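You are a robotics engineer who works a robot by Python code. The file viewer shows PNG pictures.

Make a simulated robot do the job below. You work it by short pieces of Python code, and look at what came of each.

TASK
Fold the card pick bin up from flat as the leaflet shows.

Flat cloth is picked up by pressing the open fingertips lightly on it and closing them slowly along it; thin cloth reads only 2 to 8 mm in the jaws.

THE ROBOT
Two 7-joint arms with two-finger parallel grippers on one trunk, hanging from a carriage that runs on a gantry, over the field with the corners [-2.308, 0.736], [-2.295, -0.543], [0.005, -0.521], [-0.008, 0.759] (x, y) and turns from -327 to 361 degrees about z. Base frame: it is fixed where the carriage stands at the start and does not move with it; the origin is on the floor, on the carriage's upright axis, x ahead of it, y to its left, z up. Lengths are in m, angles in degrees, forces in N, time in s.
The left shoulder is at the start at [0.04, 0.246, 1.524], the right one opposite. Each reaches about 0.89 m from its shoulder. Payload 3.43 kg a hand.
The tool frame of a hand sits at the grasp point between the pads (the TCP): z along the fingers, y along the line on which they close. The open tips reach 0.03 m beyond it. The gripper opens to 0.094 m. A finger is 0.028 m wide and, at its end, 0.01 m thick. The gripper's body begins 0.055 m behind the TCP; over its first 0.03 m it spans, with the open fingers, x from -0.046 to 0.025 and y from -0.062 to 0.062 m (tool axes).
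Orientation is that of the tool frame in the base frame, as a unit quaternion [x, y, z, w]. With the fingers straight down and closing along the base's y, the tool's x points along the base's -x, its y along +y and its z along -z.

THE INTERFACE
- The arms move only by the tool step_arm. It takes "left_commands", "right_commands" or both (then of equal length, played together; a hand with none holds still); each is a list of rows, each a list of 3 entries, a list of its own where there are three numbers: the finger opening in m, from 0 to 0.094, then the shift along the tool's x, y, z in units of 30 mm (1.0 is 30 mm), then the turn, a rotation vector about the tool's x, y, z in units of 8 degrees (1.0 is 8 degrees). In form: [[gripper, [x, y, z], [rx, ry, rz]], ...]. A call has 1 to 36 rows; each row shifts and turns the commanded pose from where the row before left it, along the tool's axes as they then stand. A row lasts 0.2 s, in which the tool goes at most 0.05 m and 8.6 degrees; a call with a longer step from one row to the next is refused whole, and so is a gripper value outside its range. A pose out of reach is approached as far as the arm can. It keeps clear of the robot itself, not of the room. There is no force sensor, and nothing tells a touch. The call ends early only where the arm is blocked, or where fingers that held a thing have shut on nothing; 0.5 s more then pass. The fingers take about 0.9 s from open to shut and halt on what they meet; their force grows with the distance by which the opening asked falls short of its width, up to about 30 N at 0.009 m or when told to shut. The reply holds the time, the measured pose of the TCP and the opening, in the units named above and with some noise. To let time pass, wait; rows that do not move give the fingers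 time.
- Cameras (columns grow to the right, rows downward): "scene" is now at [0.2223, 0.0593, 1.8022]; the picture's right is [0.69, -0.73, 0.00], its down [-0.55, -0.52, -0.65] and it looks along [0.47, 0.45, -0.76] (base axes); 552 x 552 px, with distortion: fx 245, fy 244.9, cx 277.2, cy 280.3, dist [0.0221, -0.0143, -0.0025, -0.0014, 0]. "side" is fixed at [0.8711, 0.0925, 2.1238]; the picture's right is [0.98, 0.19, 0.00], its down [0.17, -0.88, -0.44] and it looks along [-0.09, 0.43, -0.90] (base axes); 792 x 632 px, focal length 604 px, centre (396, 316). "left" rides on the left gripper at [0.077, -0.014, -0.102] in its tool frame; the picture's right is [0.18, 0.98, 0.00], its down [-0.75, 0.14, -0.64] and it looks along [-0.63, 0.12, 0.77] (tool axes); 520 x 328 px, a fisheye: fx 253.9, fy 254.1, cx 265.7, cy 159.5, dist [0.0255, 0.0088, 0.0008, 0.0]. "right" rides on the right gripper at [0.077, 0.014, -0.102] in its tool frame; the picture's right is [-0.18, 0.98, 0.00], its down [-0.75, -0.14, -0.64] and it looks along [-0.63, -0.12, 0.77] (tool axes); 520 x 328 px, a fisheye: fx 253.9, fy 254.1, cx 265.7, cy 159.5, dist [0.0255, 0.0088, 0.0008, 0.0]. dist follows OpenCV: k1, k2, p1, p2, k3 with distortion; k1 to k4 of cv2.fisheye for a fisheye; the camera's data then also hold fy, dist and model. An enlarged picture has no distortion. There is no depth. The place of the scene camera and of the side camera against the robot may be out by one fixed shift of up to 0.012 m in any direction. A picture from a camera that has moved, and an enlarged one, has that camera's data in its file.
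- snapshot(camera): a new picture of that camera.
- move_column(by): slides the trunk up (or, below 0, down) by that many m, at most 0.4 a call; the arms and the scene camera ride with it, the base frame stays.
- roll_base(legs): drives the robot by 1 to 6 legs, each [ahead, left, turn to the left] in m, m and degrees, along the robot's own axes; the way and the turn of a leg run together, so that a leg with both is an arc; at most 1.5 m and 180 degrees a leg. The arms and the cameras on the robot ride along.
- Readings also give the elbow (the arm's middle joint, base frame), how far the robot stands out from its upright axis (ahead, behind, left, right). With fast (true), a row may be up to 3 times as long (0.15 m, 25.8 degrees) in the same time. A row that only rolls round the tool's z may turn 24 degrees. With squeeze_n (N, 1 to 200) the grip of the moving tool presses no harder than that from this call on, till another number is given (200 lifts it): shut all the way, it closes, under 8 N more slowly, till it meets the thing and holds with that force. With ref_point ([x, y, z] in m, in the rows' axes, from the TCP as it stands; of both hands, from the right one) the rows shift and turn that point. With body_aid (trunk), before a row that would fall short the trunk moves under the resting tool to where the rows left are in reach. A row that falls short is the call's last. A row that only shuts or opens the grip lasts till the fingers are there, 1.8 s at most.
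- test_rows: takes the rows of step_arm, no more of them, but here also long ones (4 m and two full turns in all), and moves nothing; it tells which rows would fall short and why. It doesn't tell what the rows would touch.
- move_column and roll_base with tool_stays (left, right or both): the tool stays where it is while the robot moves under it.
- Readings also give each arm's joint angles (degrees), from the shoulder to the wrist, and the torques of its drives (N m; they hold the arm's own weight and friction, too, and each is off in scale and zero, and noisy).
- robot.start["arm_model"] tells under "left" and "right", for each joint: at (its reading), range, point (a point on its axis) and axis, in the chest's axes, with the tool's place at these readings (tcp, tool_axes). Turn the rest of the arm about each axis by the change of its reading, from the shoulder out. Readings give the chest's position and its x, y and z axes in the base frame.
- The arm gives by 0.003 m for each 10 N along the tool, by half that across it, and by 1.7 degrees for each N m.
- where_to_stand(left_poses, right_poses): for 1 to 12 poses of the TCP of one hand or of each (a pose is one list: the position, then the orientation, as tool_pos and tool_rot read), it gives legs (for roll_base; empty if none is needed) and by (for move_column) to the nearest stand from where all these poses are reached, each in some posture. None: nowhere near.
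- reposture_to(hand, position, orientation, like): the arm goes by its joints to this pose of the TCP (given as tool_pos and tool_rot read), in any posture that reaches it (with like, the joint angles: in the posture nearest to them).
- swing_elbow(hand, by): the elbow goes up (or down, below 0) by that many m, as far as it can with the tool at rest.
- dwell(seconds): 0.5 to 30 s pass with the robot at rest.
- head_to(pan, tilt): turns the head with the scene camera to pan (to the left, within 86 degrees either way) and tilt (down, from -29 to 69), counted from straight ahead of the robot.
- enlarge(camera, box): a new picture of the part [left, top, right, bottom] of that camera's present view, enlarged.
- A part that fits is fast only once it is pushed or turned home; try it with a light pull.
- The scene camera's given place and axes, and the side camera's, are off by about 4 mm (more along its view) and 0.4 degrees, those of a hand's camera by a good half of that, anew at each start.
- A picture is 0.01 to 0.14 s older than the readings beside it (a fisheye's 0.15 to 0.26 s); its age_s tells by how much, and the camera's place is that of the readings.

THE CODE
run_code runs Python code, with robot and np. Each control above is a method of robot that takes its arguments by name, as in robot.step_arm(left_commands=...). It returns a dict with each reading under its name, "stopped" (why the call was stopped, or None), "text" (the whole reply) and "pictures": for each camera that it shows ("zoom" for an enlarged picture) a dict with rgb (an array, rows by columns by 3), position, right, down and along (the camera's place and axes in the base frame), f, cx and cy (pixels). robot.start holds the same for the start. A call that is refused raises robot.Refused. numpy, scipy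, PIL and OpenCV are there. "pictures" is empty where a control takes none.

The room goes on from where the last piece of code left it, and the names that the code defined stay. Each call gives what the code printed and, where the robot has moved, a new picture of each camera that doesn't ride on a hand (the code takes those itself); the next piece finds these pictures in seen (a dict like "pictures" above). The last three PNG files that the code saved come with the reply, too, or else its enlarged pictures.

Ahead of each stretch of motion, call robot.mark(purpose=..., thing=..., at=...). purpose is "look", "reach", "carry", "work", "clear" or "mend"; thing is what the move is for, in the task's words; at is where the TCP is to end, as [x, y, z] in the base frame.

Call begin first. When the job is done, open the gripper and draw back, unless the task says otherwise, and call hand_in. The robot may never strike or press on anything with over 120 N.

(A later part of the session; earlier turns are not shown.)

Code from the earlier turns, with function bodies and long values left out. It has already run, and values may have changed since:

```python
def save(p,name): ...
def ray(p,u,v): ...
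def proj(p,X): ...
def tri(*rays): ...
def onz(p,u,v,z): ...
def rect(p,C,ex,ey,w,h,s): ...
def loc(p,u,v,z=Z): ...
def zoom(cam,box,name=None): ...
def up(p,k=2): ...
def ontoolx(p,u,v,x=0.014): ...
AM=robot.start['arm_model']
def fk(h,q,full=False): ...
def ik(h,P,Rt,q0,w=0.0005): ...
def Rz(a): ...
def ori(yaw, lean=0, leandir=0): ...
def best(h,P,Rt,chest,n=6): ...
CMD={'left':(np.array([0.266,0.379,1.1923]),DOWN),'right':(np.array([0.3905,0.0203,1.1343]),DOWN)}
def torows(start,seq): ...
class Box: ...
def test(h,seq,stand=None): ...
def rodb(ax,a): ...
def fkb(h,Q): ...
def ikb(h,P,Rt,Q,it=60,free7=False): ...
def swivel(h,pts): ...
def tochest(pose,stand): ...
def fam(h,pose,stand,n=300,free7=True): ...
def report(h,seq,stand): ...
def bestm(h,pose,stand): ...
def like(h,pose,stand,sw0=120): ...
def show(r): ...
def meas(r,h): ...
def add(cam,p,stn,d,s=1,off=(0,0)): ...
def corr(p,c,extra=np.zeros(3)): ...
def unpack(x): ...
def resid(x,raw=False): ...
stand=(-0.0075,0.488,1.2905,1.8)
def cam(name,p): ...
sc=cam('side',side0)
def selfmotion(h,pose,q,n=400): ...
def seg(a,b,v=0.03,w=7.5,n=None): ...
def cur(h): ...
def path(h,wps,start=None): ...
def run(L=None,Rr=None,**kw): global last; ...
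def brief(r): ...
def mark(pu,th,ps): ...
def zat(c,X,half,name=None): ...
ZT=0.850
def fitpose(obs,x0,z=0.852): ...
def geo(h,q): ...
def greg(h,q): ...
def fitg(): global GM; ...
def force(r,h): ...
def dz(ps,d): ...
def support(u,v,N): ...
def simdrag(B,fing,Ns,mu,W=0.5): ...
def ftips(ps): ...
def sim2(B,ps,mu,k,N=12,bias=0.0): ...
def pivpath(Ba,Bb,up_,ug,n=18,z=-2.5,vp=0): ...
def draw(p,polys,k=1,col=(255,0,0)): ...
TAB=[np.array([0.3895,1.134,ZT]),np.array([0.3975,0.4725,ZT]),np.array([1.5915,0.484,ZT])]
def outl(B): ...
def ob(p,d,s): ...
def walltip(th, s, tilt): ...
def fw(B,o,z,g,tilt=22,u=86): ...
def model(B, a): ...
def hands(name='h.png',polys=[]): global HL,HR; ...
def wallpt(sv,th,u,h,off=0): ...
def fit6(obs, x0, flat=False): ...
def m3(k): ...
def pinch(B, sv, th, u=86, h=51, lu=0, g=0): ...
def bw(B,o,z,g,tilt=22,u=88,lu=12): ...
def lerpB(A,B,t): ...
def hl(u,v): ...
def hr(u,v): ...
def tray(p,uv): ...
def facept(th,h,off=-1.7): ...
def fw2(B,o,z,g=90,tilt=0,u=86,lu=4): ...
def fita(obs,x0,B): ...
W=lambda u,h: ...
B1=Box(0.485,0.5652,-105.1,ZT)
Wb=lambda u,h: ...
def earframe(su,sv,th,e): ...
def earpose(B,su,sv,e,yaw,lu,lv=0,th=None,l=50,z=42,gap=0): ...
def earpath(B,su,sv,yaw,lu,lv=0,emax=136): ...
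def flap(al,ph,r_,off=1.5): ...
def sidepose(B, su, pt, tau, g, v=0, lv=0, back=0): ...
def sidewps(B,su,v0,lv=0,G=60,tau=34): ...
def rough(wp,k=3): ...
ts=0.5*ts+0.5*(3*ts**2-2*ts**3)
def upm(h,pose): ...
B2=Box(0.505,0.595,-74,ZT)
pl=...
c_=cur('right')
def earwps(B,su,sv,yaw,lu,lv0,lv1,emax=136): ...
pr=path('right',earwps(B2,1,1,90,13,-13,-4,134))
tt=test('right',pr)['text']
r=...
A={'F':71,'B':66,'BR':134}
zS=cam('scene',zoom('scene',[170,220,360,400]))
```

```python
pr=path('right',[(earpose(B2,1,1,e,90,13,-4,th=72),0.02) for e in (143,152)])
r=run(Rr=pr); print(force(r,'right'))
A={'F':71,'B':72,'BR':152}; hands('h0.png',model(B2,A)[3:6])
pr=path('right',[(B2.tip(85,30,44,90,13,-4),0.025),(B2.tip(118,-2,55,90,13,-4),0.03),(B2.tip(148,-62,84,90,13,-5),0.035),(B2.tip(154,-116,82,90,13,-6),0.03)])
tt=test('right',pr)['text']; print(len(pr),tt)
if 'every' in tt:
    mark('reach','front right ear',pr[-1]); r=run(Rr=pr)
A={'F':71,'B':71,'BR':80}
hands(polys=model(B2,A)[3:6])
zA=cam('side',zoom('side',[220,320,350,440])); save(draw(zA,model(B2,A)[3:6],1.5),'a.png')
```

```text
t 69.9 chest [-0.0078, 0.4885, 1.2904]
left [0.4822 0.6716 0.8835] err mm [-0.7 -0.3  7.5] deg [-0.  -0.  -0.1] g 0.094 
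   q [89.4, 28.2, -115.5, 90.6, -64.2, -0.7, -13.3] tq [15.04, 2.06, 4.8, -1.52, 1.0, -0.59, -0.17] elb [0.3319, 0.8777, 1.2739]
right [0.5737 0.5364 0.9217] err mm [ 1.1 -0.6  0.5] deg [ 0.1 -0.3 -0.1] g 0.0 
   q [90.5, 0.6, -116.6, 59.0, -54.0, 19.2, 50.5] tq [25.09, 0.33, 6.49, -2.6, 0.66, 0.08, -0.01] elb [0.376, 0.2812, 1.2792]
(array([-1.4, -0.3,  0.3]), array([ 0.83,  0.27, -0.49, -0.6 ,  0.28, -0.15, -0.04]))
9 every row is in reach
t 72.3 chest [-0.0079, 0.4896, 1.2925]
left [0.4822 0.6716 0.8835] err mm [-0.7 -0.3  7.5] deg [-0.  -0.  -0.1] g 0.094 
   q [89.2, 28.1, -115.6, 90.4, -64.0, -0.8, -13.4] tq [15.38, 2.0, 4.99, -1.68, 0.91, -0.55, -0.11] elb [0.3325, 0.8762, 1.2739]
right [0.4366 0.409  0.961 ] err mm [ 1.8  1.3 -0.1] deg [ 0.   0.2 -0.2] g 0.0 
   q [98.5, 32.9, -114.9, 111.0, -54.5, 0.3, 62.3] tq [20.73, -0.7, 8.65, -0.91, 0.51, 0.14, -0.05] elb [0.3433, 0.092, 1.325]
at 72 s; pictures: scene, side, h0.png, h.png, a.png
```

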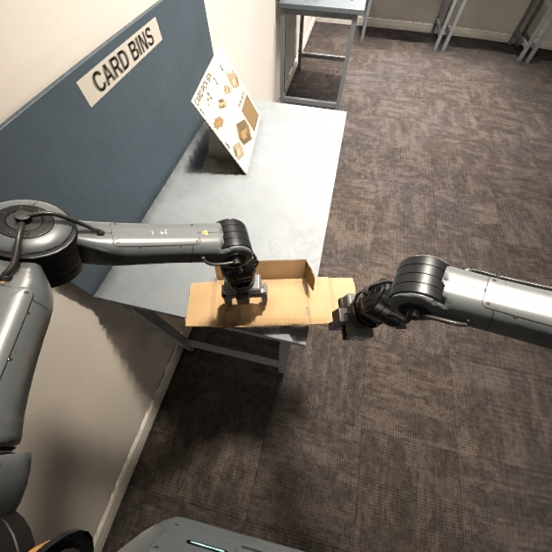

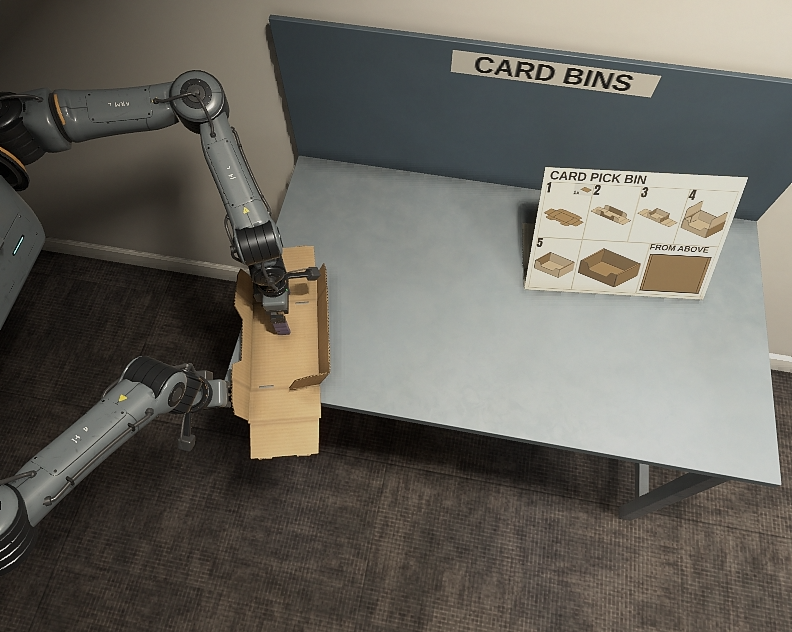

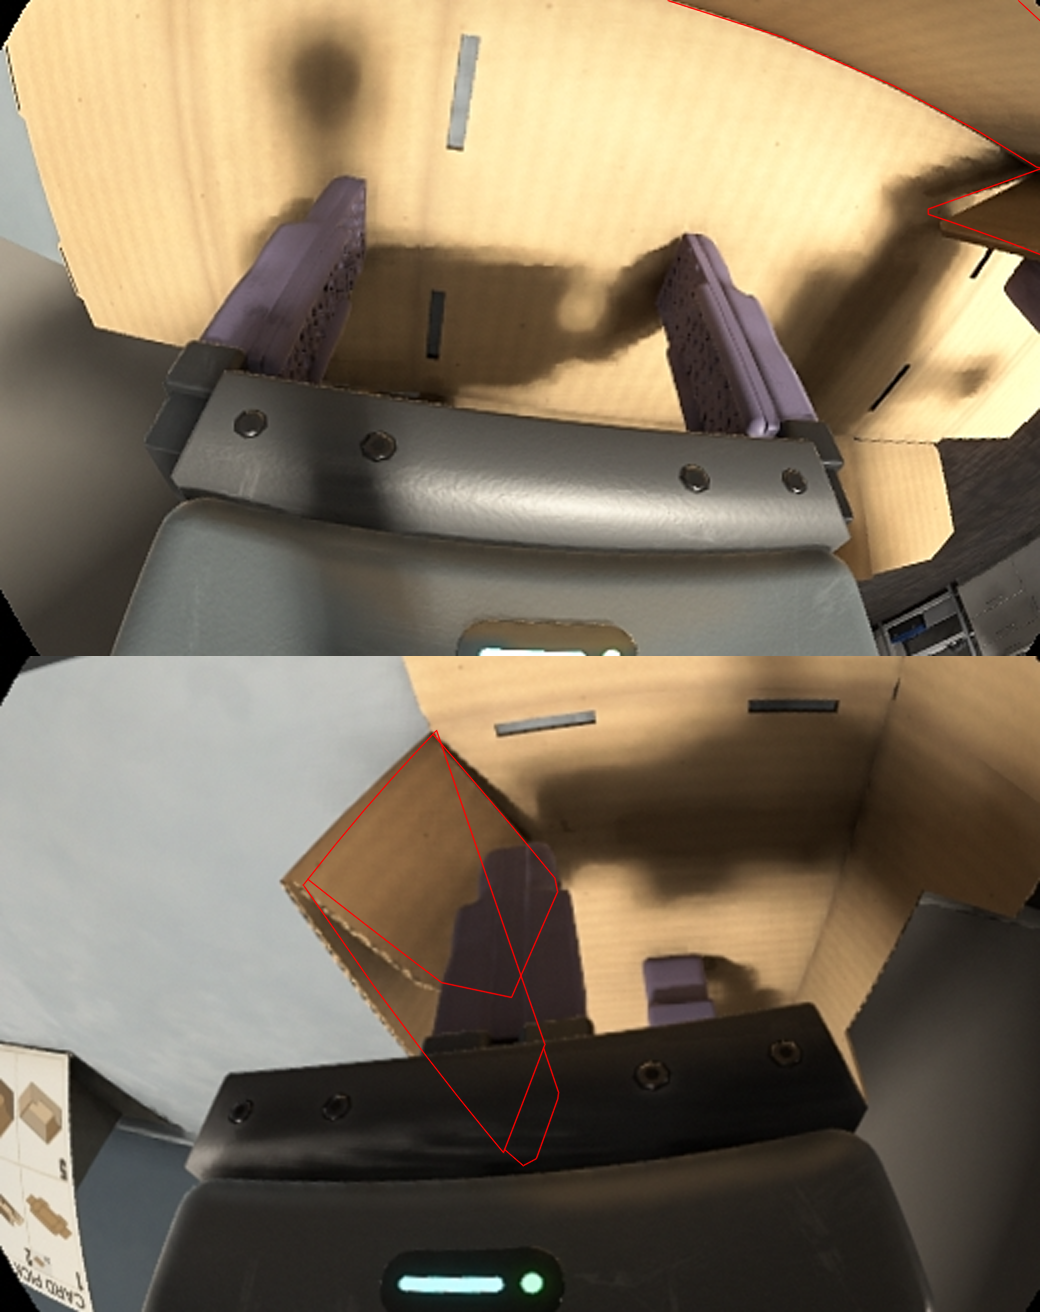

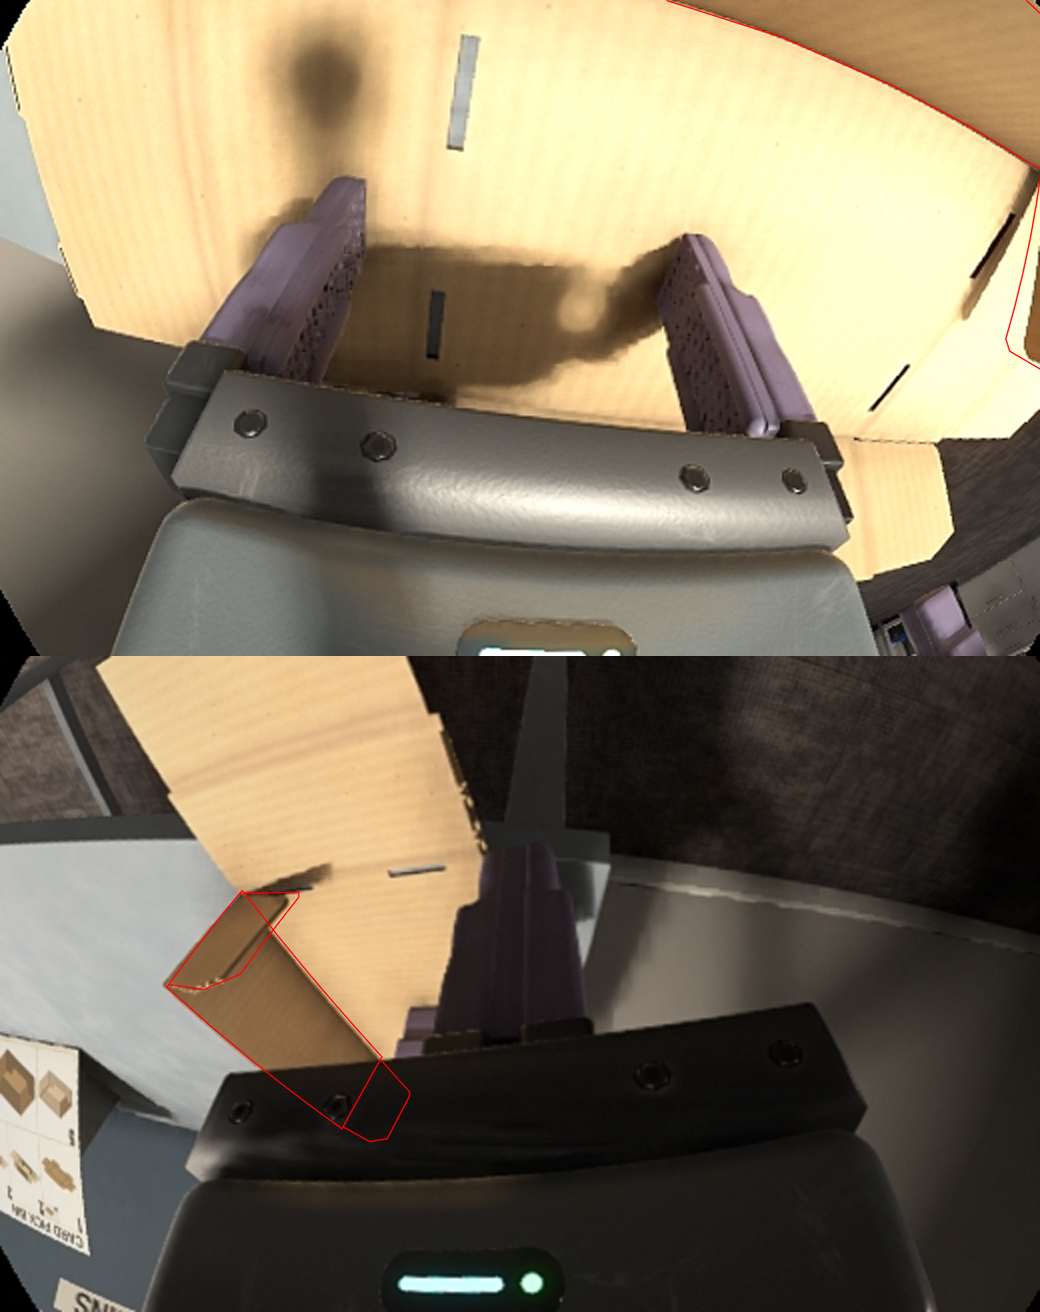

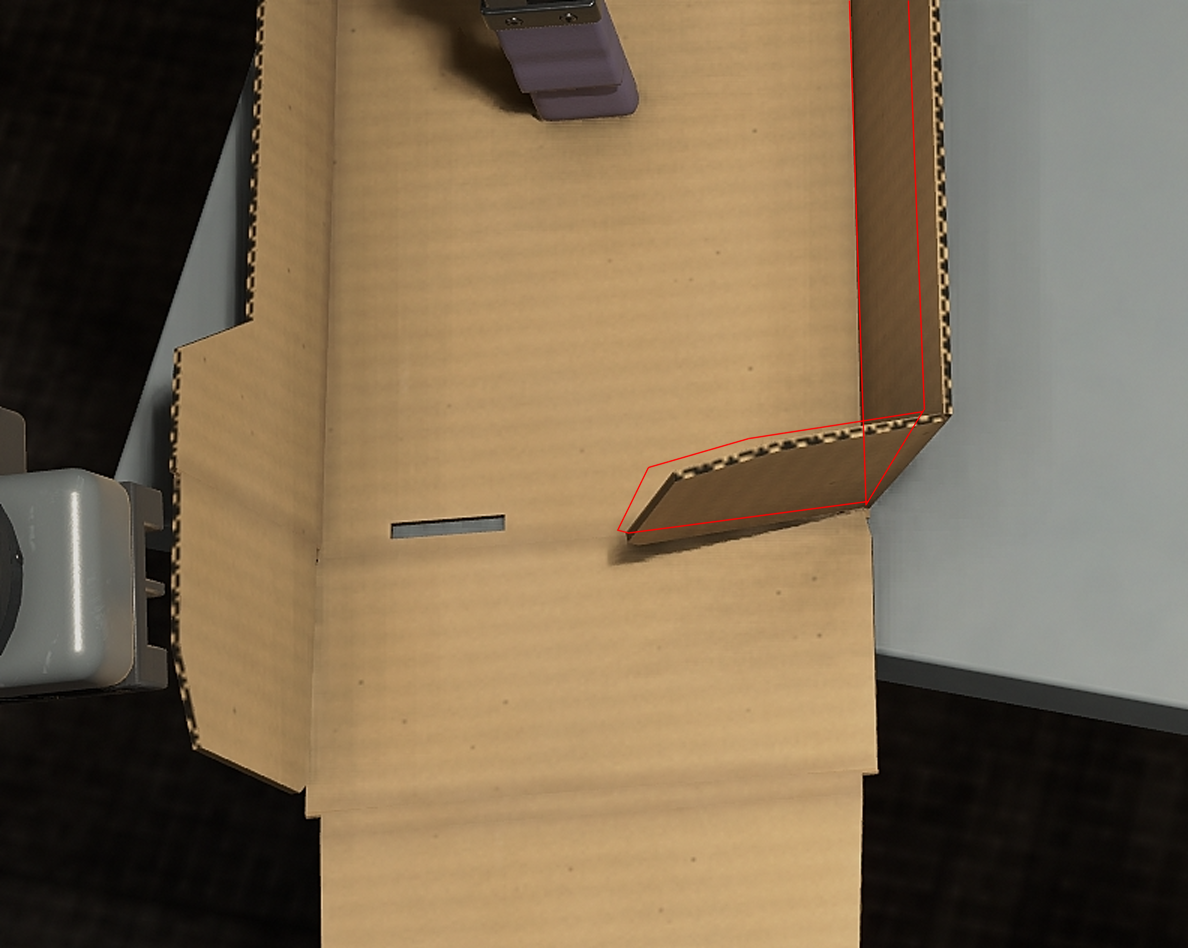

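```python
def E(su,sv,l,h,i=0,j=1):
    def f(a):
        o,de,d,ne=earframe(su,sv,a[i],a[j]); return o+de*l+d*h
    return f
fita([(zA,(677/1.5,476/1.5),E(1,1,72.2,55.7)),(zA,(945/1.5,417/1.5),E(1,1,0,72.5)),(zA,(633/1.5,543/1.5),E(1,1,68.5,3.8)),(*hr(165,986),E(1,1,0,72.5))],[70,80],B2)
def earwps2(B,su,sv,yaw,lu,lv0,lv1,emax=166,e0=0,th0=71):
    wp=[(earpose(B,su,sv,e0,yaw,lu,lv0,th=th0-1,z=50,gap=7),0.025)]
    for e in [x for x in (8,30,54,78,100,120,136,149,159,emax) if x>e0]:
        wp.append((earpose(B,su,sv,e,yaw,lu,lv0+(lv1-lv0)*e/emax,th=np.interp(e,[0,30,90,135,166],[0,6,4,2,-3])+th0,z=np.interp(e,[0,100,150,166],[42,40,25,20]),l=np.interp(e,[100,150],[50,55])),0.028))
    return wp
pr=path('right',earwps2(B2,1,-1,90,12,-6,0)); tt=test('right',pr)['text']; print(len(pr),tt)
print([np.round(B2.inv(w[0]+w[1].apply([0,0,.03]))) for w in pr])
if 'every' in tt:
    mark('work','front right ear',pr[-1]); r=run(Rr=pr); print(force(r,'right'))
A={'F':68,'B':67,'BR':76,'FR':166}
hands(polys=model(B2,A)[:6])
zS=cam('scene',zoom('scene',[230,240,350,360])); save(draw(zS,model(B2,A)[:6],2),'a.png')
```

```text
angles [66.4036 76.2655] res [0.9 1.5 1.3 1.7]
12 every row is in reach
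[array([ 154., -118.,   66.]), array([ 155., -120.,   50.]), array([ 157., -100.,   42.]), array([157., -75.,  41.]), array([149., -55.,  41.]), array([131., -39.,  40.]), array([112., -33.,  40.]), array([ 94., -30.,  34.]), array([ 78., -33.,  29.]), array([ 66., -41.,  25.]), array([ 59., -49.,  22.]), array([ 55., -56.,  20.])]
t 75.8 chest [-0.0075, 0.4893, 1.2911]
left [0.4854 0.6713 0.8832] err mm [ 2.5 -0.6  7.2] deg [ 0.  -0.1  0.6] g 0.0936 
   q [89.3, 28.1, -115.5, 90.4, -64.1, -0.9, -12.9] tq [14.54, 0.9, 4.93, -0.56, 0.61, 0.06, -0.43] elb [0.3326, 0.8829, 1.2739]
right [0.4669 0.5215 0.8991] err mm [-0.7  0.5 -0.2] deg [-0.1 -0.1 -0.2] g 0.0 
   q [89.9, 9.2, -114.6, 84.2, -55.1, 7.9, 62.1] tq [22.52, 0.59, 7.62, -0.82, 0.37, 0.11, 0.01] elb [0.3786, 0.229, 1.2779]
(array([-0.4,  0.4,  0.7]), array([ 0.29,  0.6 , -0.69, -0.26, -0.06, -0.05,  0.01]))
at 76 s; pictures: scene, side, h.png, a.png
```

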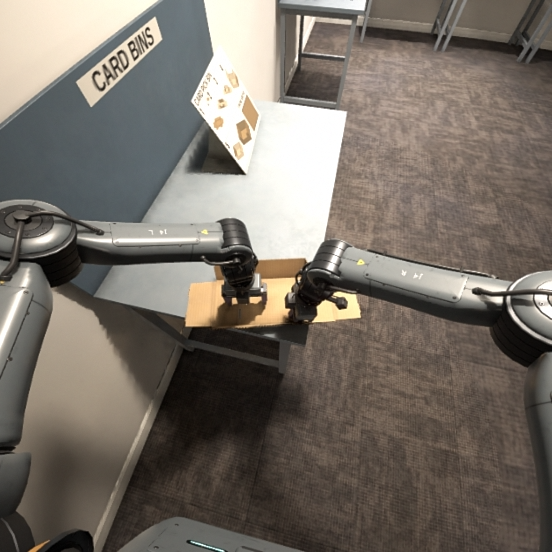

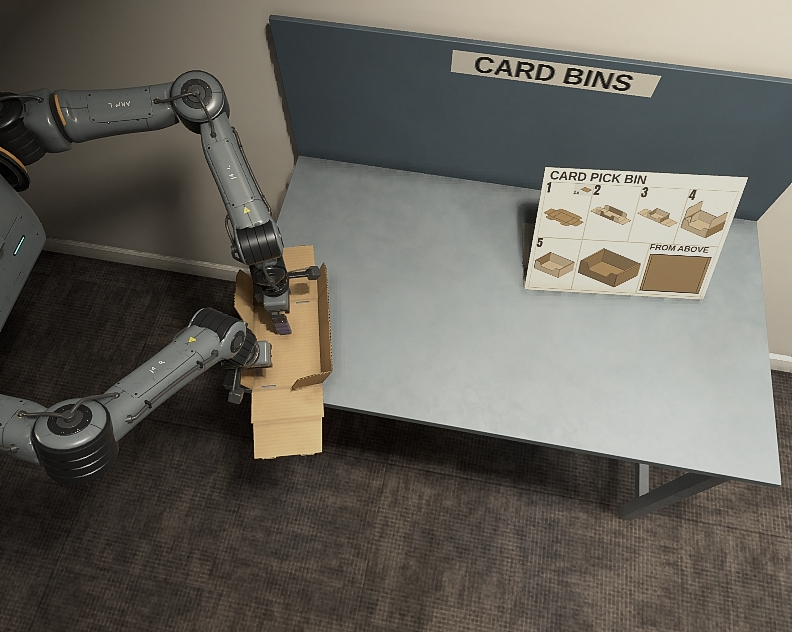

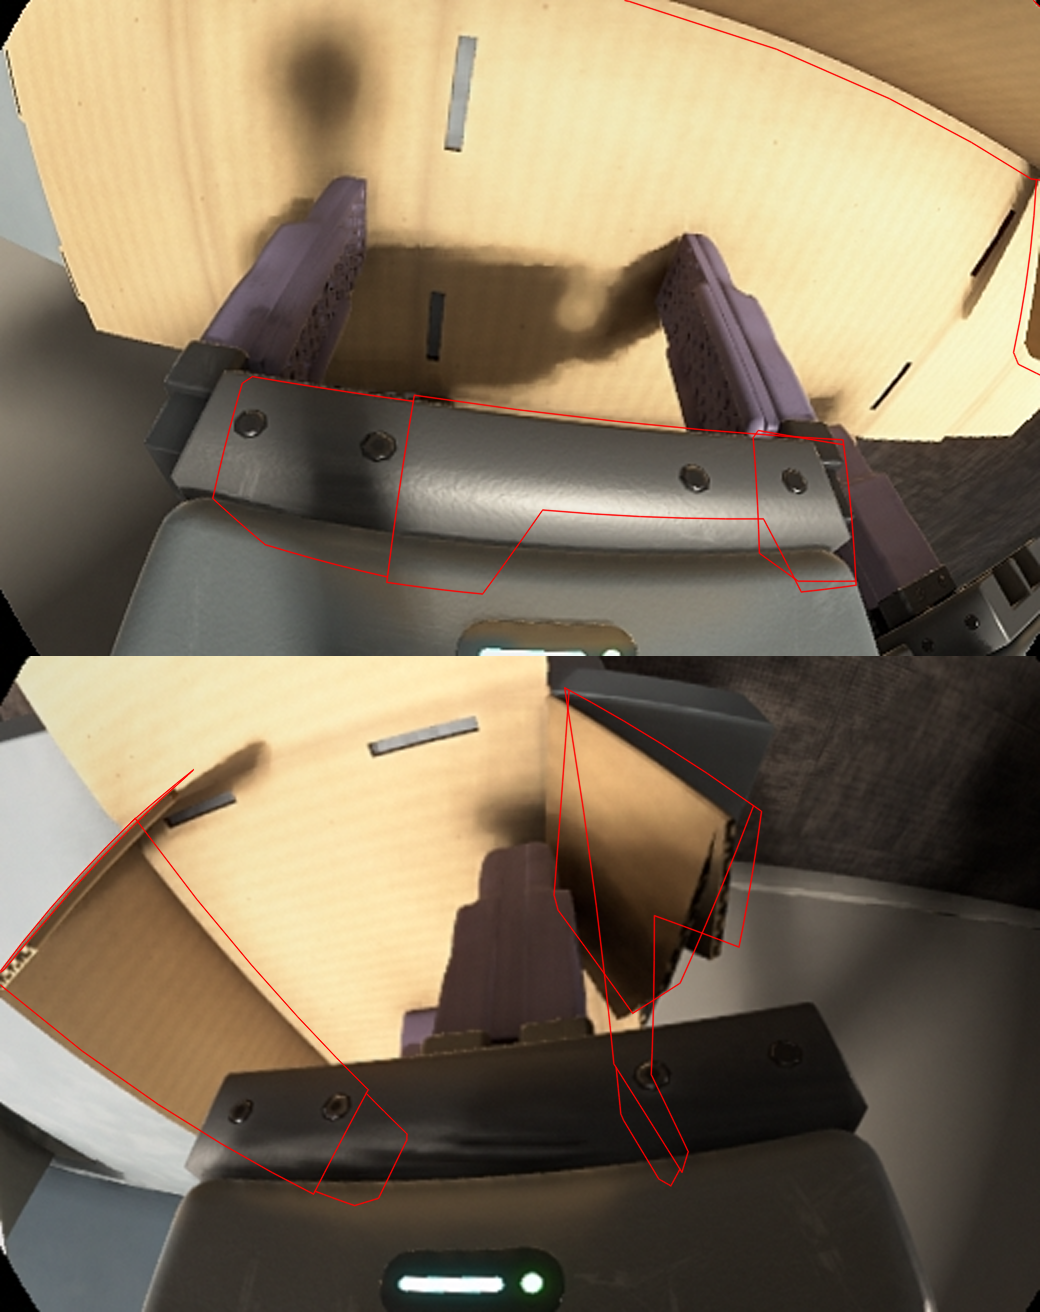

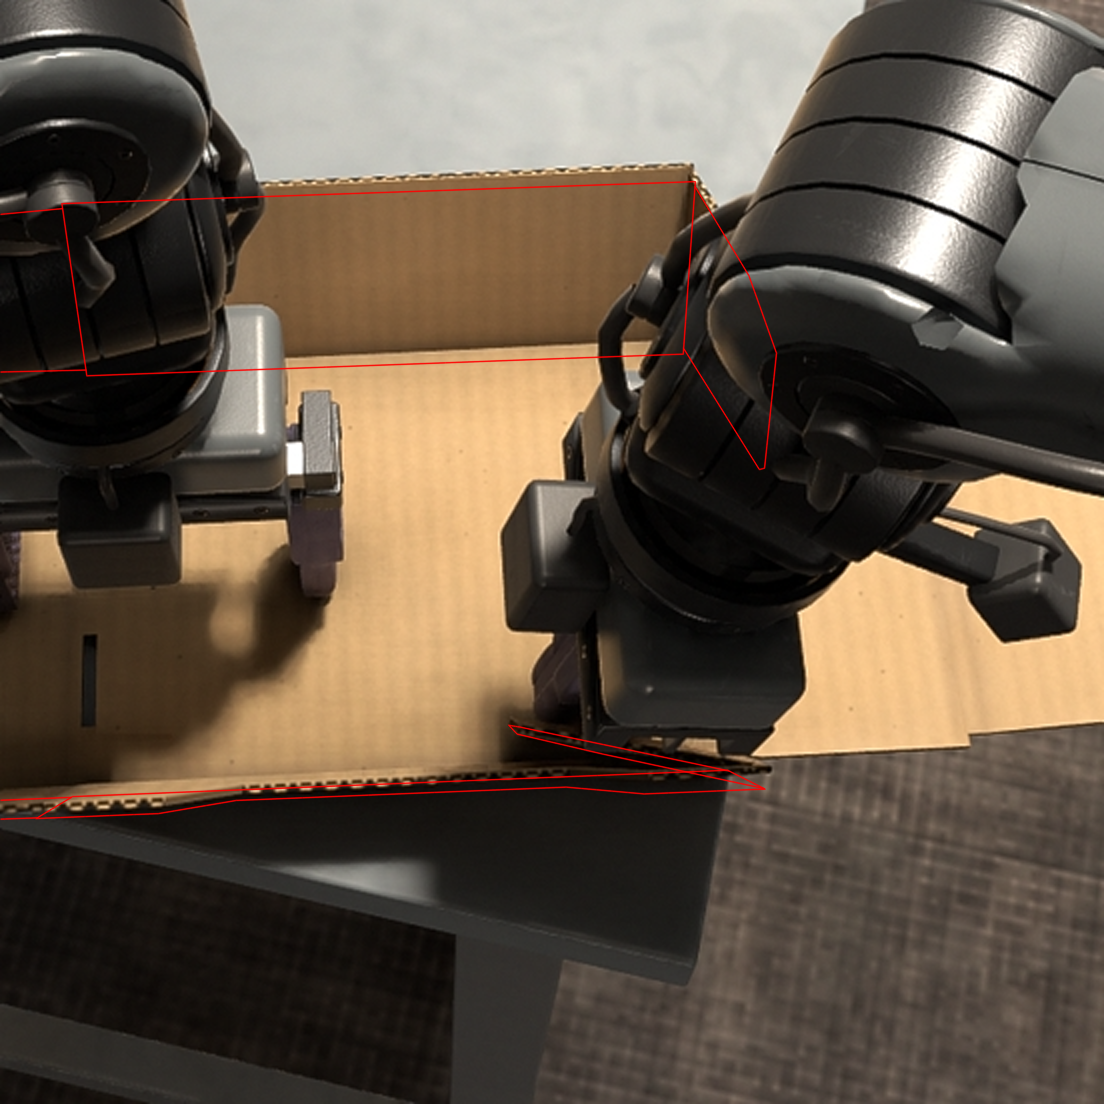

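```python
x=fit6([(*hl(460,94),m3('Lslot_b')),(*hl(435,326),m3('Lslot_f')),(*hl(993,244),m3('Rslot_b')),(*hl(891,386),m3('Rslot_f')),(*hr(423,736),m3('Rslot_f')),(zS,(89/2,681/2),m3('Lslot_f')),(sc,(255,458),m3('Rin_f')),(sc,(322,452),m3('Rin_b')),(sc,(313,246),m3('Lin_b'))],[0.505,0.595,-74,0,0,0],flat=True)
B2=Box(*x[:3],ZT)
wp=[(B2.tip(80,-30,28,90,12,0),0.028),(B2.tip(118,-14,36,90,12,-2),0.028),(B2.tip(143,-4,40,90,12,-4),0.028),(B2.tip(143,30,40,90,12,-5),0.028)]
wp+=[(earpose(B2,1,1,e,90,12,-5,th=th,z=z,l=l),0.028) for e,th,z,l in ((82,68,40,52),(102,69,39,52),(120,70,34,52),(136,70,29,53),(149,69,25,55),(159,68,22,55),(166,67,20,55))]
pr=path('right',wp); tt=test('right',pr)['text']; print(len(pr),tt)
print([np.round(B2.inv(w[0]+w[1].apply([0,0,.03]))) for w in pr])
if 'every' in tt:
    mark('work','back right ear',pr[-1]); r=run(Rr=pr); print(force(r,'right'))
A={'F':71,'B':67,'BR':166,'FR':88}
hands(polys=model(B2,A)[:6])
zS=cam('scene',zoom('scene',[230,240,350,360])); save(draw(zS,model(B2,A)[:6],2),'a.png')
```

```text
fit [  0.509    0.5957 -73.3973   0.0004  -0.0001  -0.0014] res [1.9 1.9 1.8 1.9 3.1 0.2 2.8 1.8 1.3]
14 every row is in reach
[array([ 67., -45.,  24.]), array([ 80., -30.,  28.]), array([ 99., -22.,  32.]), array([118., -14.,  36.]), array([143.,  -4.,  40.]), array([143.,  13.,  40.]), array([143.,  30.,  40.]), array([128.,  38.,  40.]), array([110.,  32.,  39.]), array([93., 31., 34.]), array([78., 35., 29.]), array([65., 41., 25.]), array([58., 50., 22.]), array([54., 57., 20.])]
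t 79.1 chest [-0.0076, 0.4893, 1.2907]
left [0.4854 0.6712 0.8832] err mm [ 2.5 -0.7  7.2] deg [ 0.  -0.2  0.6] g 0.0936 
   q [89.4, 28.1, -115.5, 90.4, -64.2, -0.8, -12.9] tq [14.37, 1.3, 5.02, -0.42, 0.65, 0.1, -0.37] elb [0.3326, 0.8829, 1.2739]
right [0.58   0.5539 0.9012] err mm [1.4 0.8 2. ] deg [-0.2  0.2 -0. ] g 0.0 
   q [87.7, -4.9, -118.6, 51.0, -53.3, 20.2, 48.8] tq [26.09, 0.45, 5.98, -3.4, 0.62, -0.06, 0.05] elb [0.3717, 0.3072, 1.2626]
(array([-1.9,  0.5, -1.6]), array([ 1.93,  0.79, -0.29, -1.17,  0.26, -0.3 ,  0.02]))
at 79 s; pictures: scene, side, h.png, a.png
```

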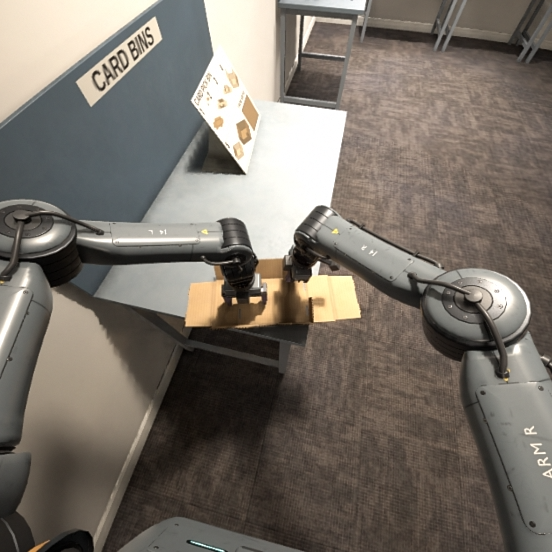

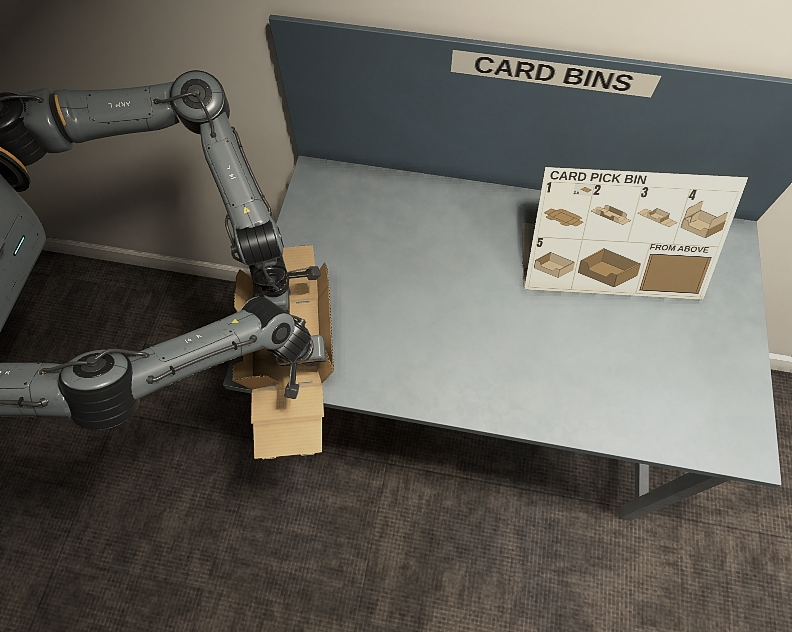

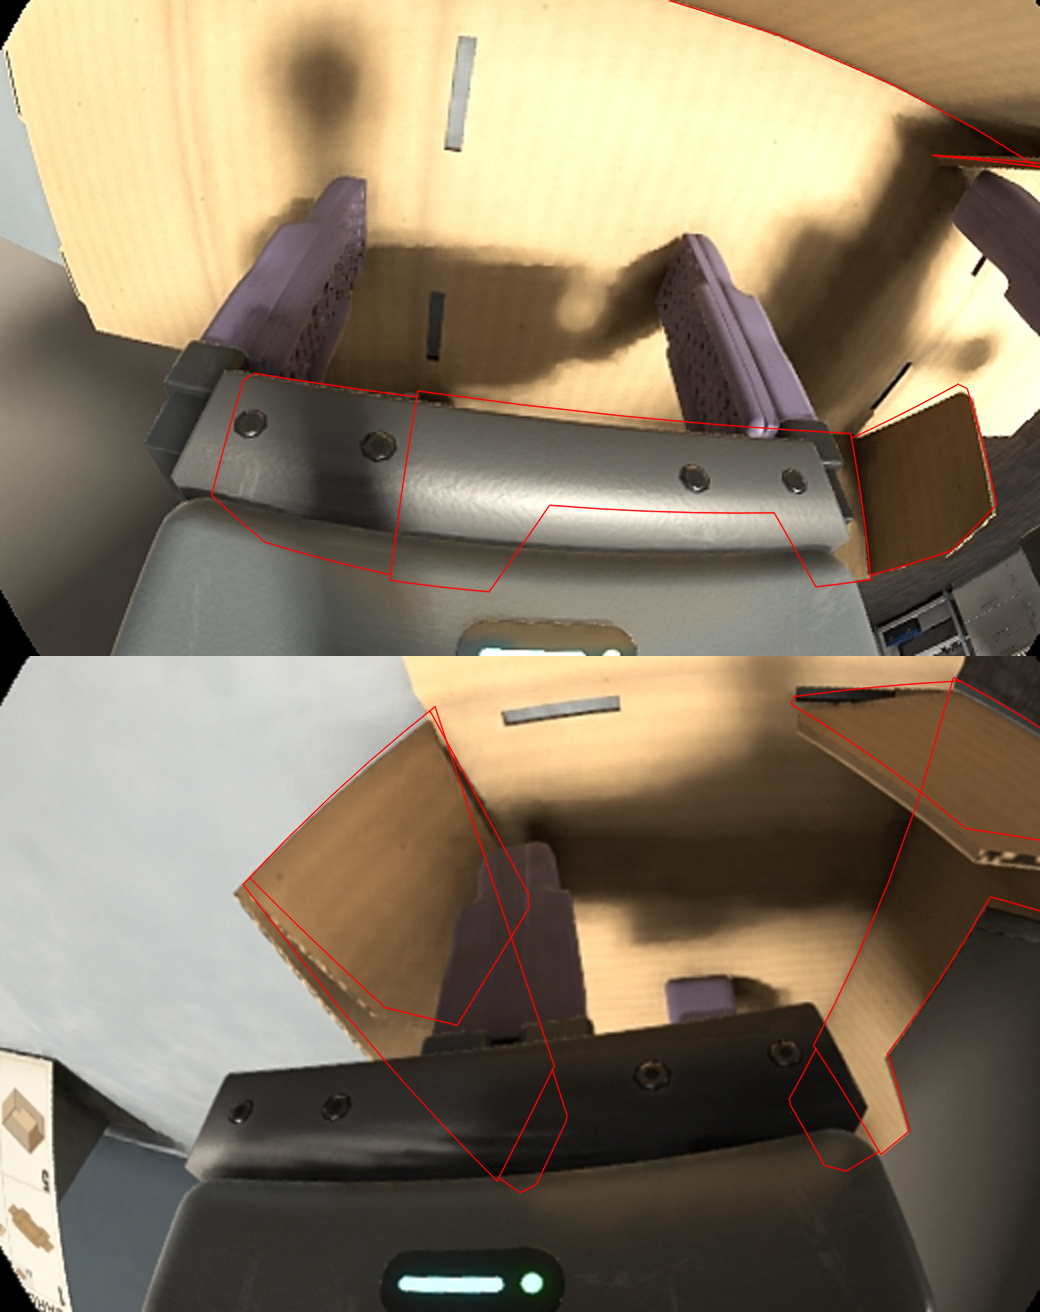

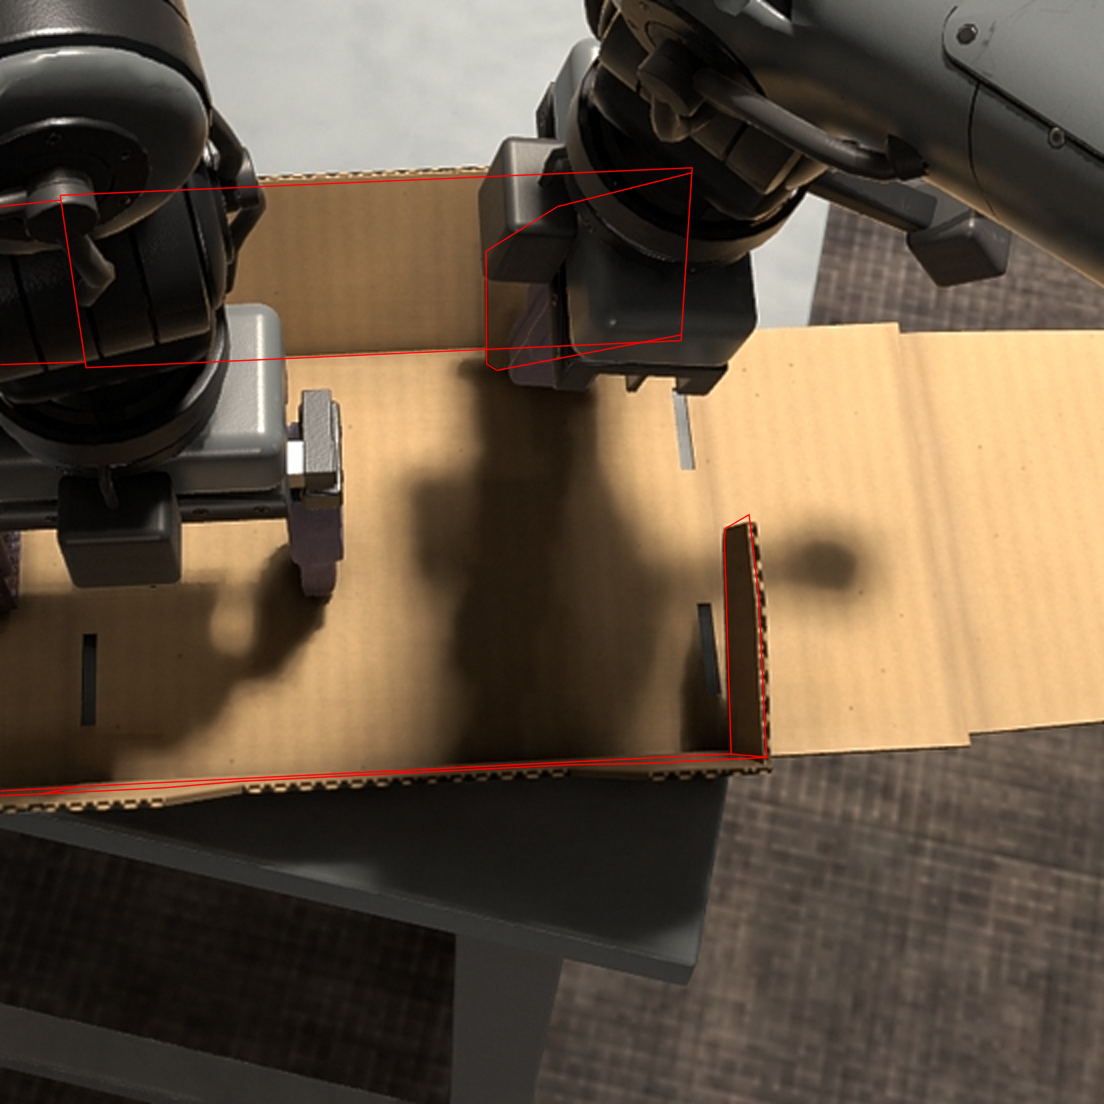

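```python
B2=Box(0.508,0.5958,-73.3,ZT)
wp=[(B2.tip(72,30,24,90,11,-3),0.028),(B2.tip(84,2,24,90,9,-1),0.02),(B2.tip(66,0,20,90,5,0,g=20),0.02),(B2.tip(60,0,12,90,2,0,g=70),0.02),(B2.tip(60,0,7,90,0,0,g=70),0.002)]
pr=path('right',wp); pr+=[B2.tip(60,0,z,90,0,0,g=70) for z in (5,1,-3)]
def earwps3(B,su,sv,yaw,lu,lv0,lv1,emax=167,th0=69):
    wp=[(earpose(B,su,sv,0,yaw,lu,lv0,th=th0-1,z=48,gap=7,l=57),0.025)]
    for e in (8,28,50,74,98,118,135,149,159,emax):
        wp.append((earpose(B,su,sv,e,yaw,lu,lv0+(lv1-lv0)*e/emax,th=np.interp(e,[0,30,90,135,166],[0,6,4,2,-1])+th0,z=np.interp(e,[0,100,150,166],[38,38,25,20]),l=np.interp(e,[0,90,150],[57,44,55])),0.028))
    return wp
wl=[(B2.tip(-85,4,22,180,-2,0,g=70),0.03),(B2.tip(-128,62,84,180,-8,-3,g=20),0.035),(B2.tip(-160,124,82,180,-12,-6),0.035)]+earwps3(B2,-1,1,180,-12,-6,-2,th0=66)
pl=path('left',wl); tt=test('right',pr)['text']; print(tt)
print([np.round(B2.inv(w[0]+w[1].apply([0,0,.03]))) for w in pl])
if 'every' in tt:
    mark('reach','floor of the bin',pr[-1]); r=run(Rr=pr); print(force(r,'right'))
    tt=test('left',pl)['text']; print(tt)
    if 'every' in tt and force(r,'right')[0][2]>8:
        mark('work','back left ear',pl[-1]); r=run(L=pl); print(force(r,'left'))
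A={'F':69,'B':65,'BR':88,'FR':88,'BL':166}
hands(polys=model(B2,A)[:6])
zS=cam('scene',zoom('scene',[180,220,360,390])); save(draw(zS,model(B2,A)[:6],2),'a.png')
```

```text
every row is in reach
[array([-85.,   4.,  22.]), array([-99.,  23.,  43.]), array([-114.,   43.,   63.]), array([-128.,   62.,   84.]), array([-144.,   93.,   83.]), array([-160.,  124.,   82.]), array([-161.,  130.,   65.]), array([-162.,  135.,   48.]), array([-164.,  111.,   38.]), array([-163.,   84.,   38.]), array([-152.,   61.,   38.]), array([-131.,   46.,   38.]), array([-111.,   40.,   38.]), array([-95.,  34.,  33.]), array([-79.,  35.,  29.]), array([-66.,  41.,  25.]), array([-59.,  48.,  22.]), array([-55.,  55.,  20.])]
t 82.1 chest [-0.0076, 0.4891, 1.2915]
left [0.4854 0.6712 0.8832] err mm [ 2.5 -0.7  7.2] deg [ 0.  -0.2  0.4] g 0.0937 
   q [89.3, 28.1, -115.5, 90.3, -64.1, -0.9, -13.0] tq [14.55, 0.89, 4.97, 0.03, 0.82, 0.09, -0.4] elb [0.3326, 0.8829, 1.2739]
right [0.5253 0.5372 0.883 ] err mm [ 0.1 -1.1  6. ] deg [ 0.1  0.1 -0.2] g 0.0697 
   q [88.8, -7.9, -121.5, 58.4, -62.1, 14.9, 55.4] tq [17.02, 0.47, 2.49, -3.83, 1.21, -1.05, -0.07] elb [0.3694, 0.3254, 1.268]
(array([-6.9, -0.8, 18. ]), array([-5.97,  0.68, -4.1 , -1.66,  0.88, -1.29, -0.07]))
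every row is in reach
t 86.1 chest [-0.0075, 0.4881, 1.2895]
left [0.5416 0.6677 0.8983] err mm [-1.  -2.1 -1. ] deg [-0.2 -0.4 -0. ] g 0.0002 
   q [88.2, 32.2, -111.7, 84.4, -55.0, 3.1, -22.0] tq [21.91, 2.13, 9.03, -0.68, 0.51, 0.14, -0.11] elb [0.3227, 0.8992, 1.2722]
right [0.5255 0.5372 0.883 ] err mm [ 0.3 -1.1  6. ] deg [ 0.1  0.1 -0.2] g 0.0697 
   q [88.9, -7.9, -121.4, 58.4, -62.1, 14.9, 55.4] tq [17.08, 0.94, 2.19, -3.32, 0.55, -0.51, 0.0] elb [0.3686, 0.3282, 1.2666]
(array([-2. ,  0.5, -0.3]), array([ 0.09,  1.99,  1.07, -0.45,  0.58, -0.22, -0.2 ]))
at 86 s; pictures: scene, side, h.png, a.png
```

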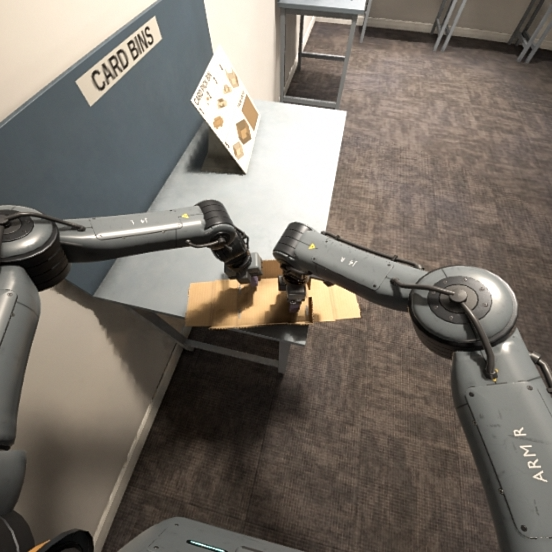

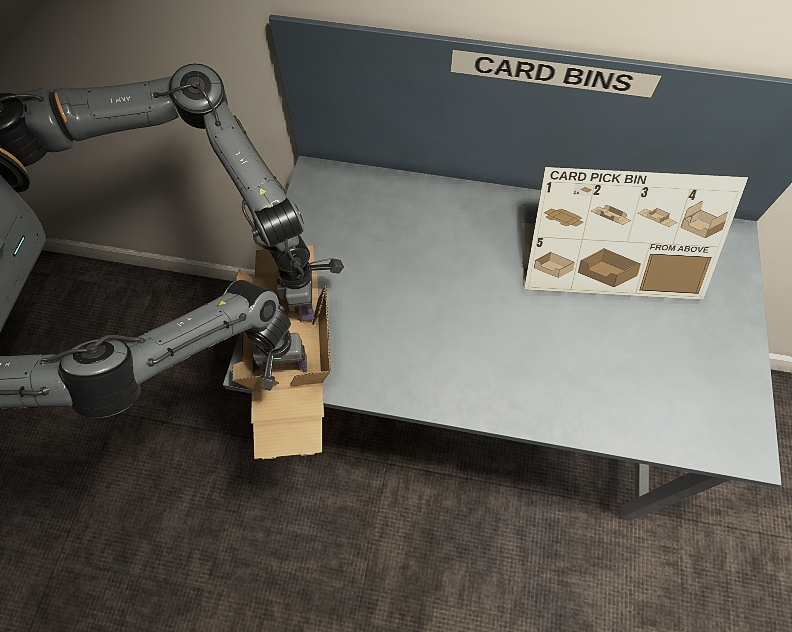

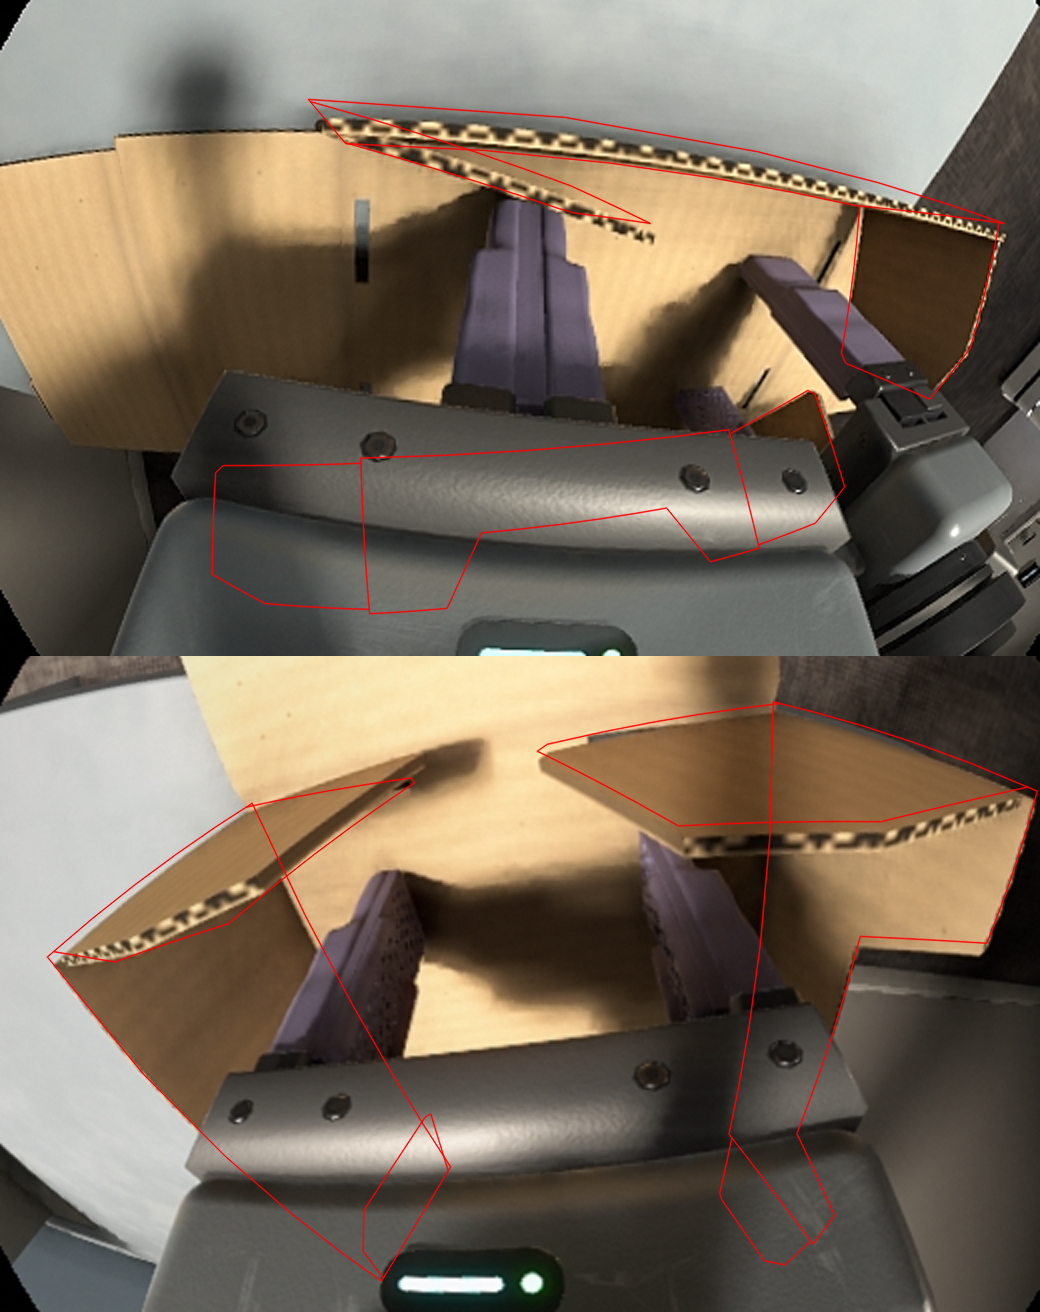

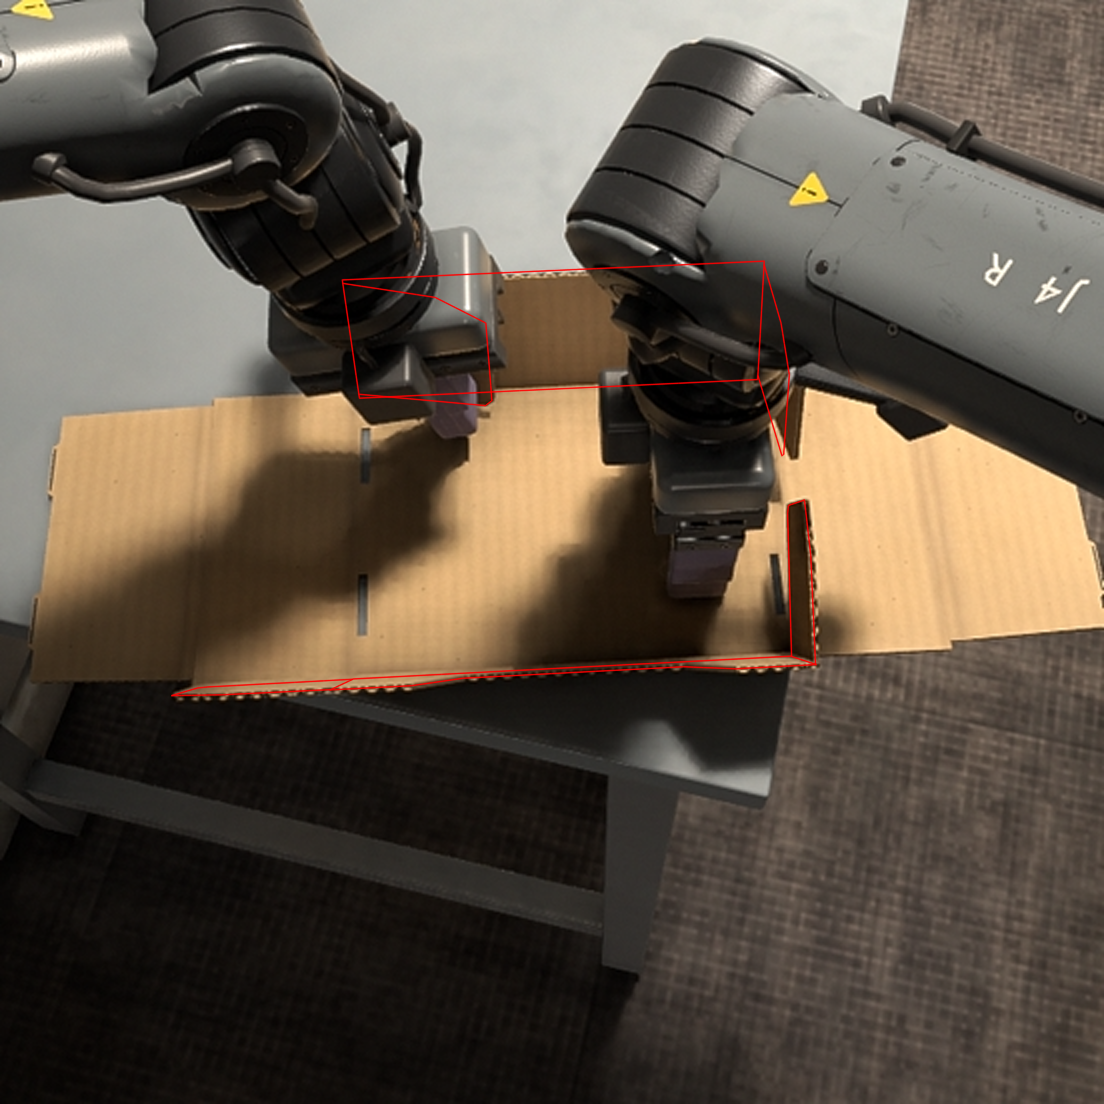

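```python
wl=[(earpose(B2,-1,1,172,180,-12,-2,th=65,z=19,l=55),0.028),(B2.tip(-80,28,28,180,-12,-2),0.028),(B2.tip(-112,-6,46,180,-12,-2),0.03),(B2.tip(-148,-62,84,180,-14,0),0.035),(B2.tip(-160,-121,80,180,-15,3),0.035)]+earwps3(B2,-1,-1,180,-14,3,0,emax=170,th0=69)
wl+=[(B2.tip(-80,-28,28,180,-14,0),0.028),(B2.tip(-118,-10,36,180,-16,0),0.028),(B2.tip(-165,-25,40,180,-20,0),0.028)]
pl=path('left',wl); tt=test('left',pl)['text']; print(len(pl),tt)
if 'every' in tt:
    mark('work','front left ear',pl[-1]); r=run(L=pl); print(force(r,'left'),force(r,'right'))
A={'F':68,'B':66,'BR':83,'FR':89,'BL':88,'FL':88}
hands(polys=model(B2,A)[:6])
zS=cam('scene',zoom('scene',[180,220,360,390])); save(draw(zS,model(B2,A)+[TAB],2),'a.png')
zA=cam('side',zoom('side',[205,260,365,410])); save(draw(zA,model(B2,A)[:6],1.5),'b.png')
```

```text
28 every row is in reach
t 92.2 chest [-0.0074, 0.4881, 1.2891]
left [0.4321 0.7558 0.918 ] err mm [-1.6 -0.7 -0.2] deg [-0.  -0.1  0. ] g 0.0002 
   q [89.9, 60.4, -112.7, 109.9, -50.5, 1.6, -27.7] tq [16.1, 2.07, 9.16, 0.73, 0.72, 0.43, -0.09] elb [0.2124, 1.0216, 1.2768]
right [0.5257 0.5372 0.883 ] err mm [ 0.5 -1.1  6. ] deg [ 0.1  0.1 -0.2] g 0.0697 
   q [88.9, -7.9, -121.4, 58.4, -62.1, 15.0, 55.4] tq [16.77, 0.73, 2.12, -3.15, 0.46, -0.75, 0.02] elb [0.3686, 0.3282, 1.2666]
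(array([-1.1,  0.9, -2.4]), array([ 0.57,  2.05,  1.4 , -0.06,  0.78,  0.14, -0.23])) (array([-4.6,  1.1, 16.6]), array([-6.23,  0.92, -4.48, -0.97,  0.13, -0.98,  0.02]))
at 92 s; pictures: scene, side, h.png, a.png, b.png
```

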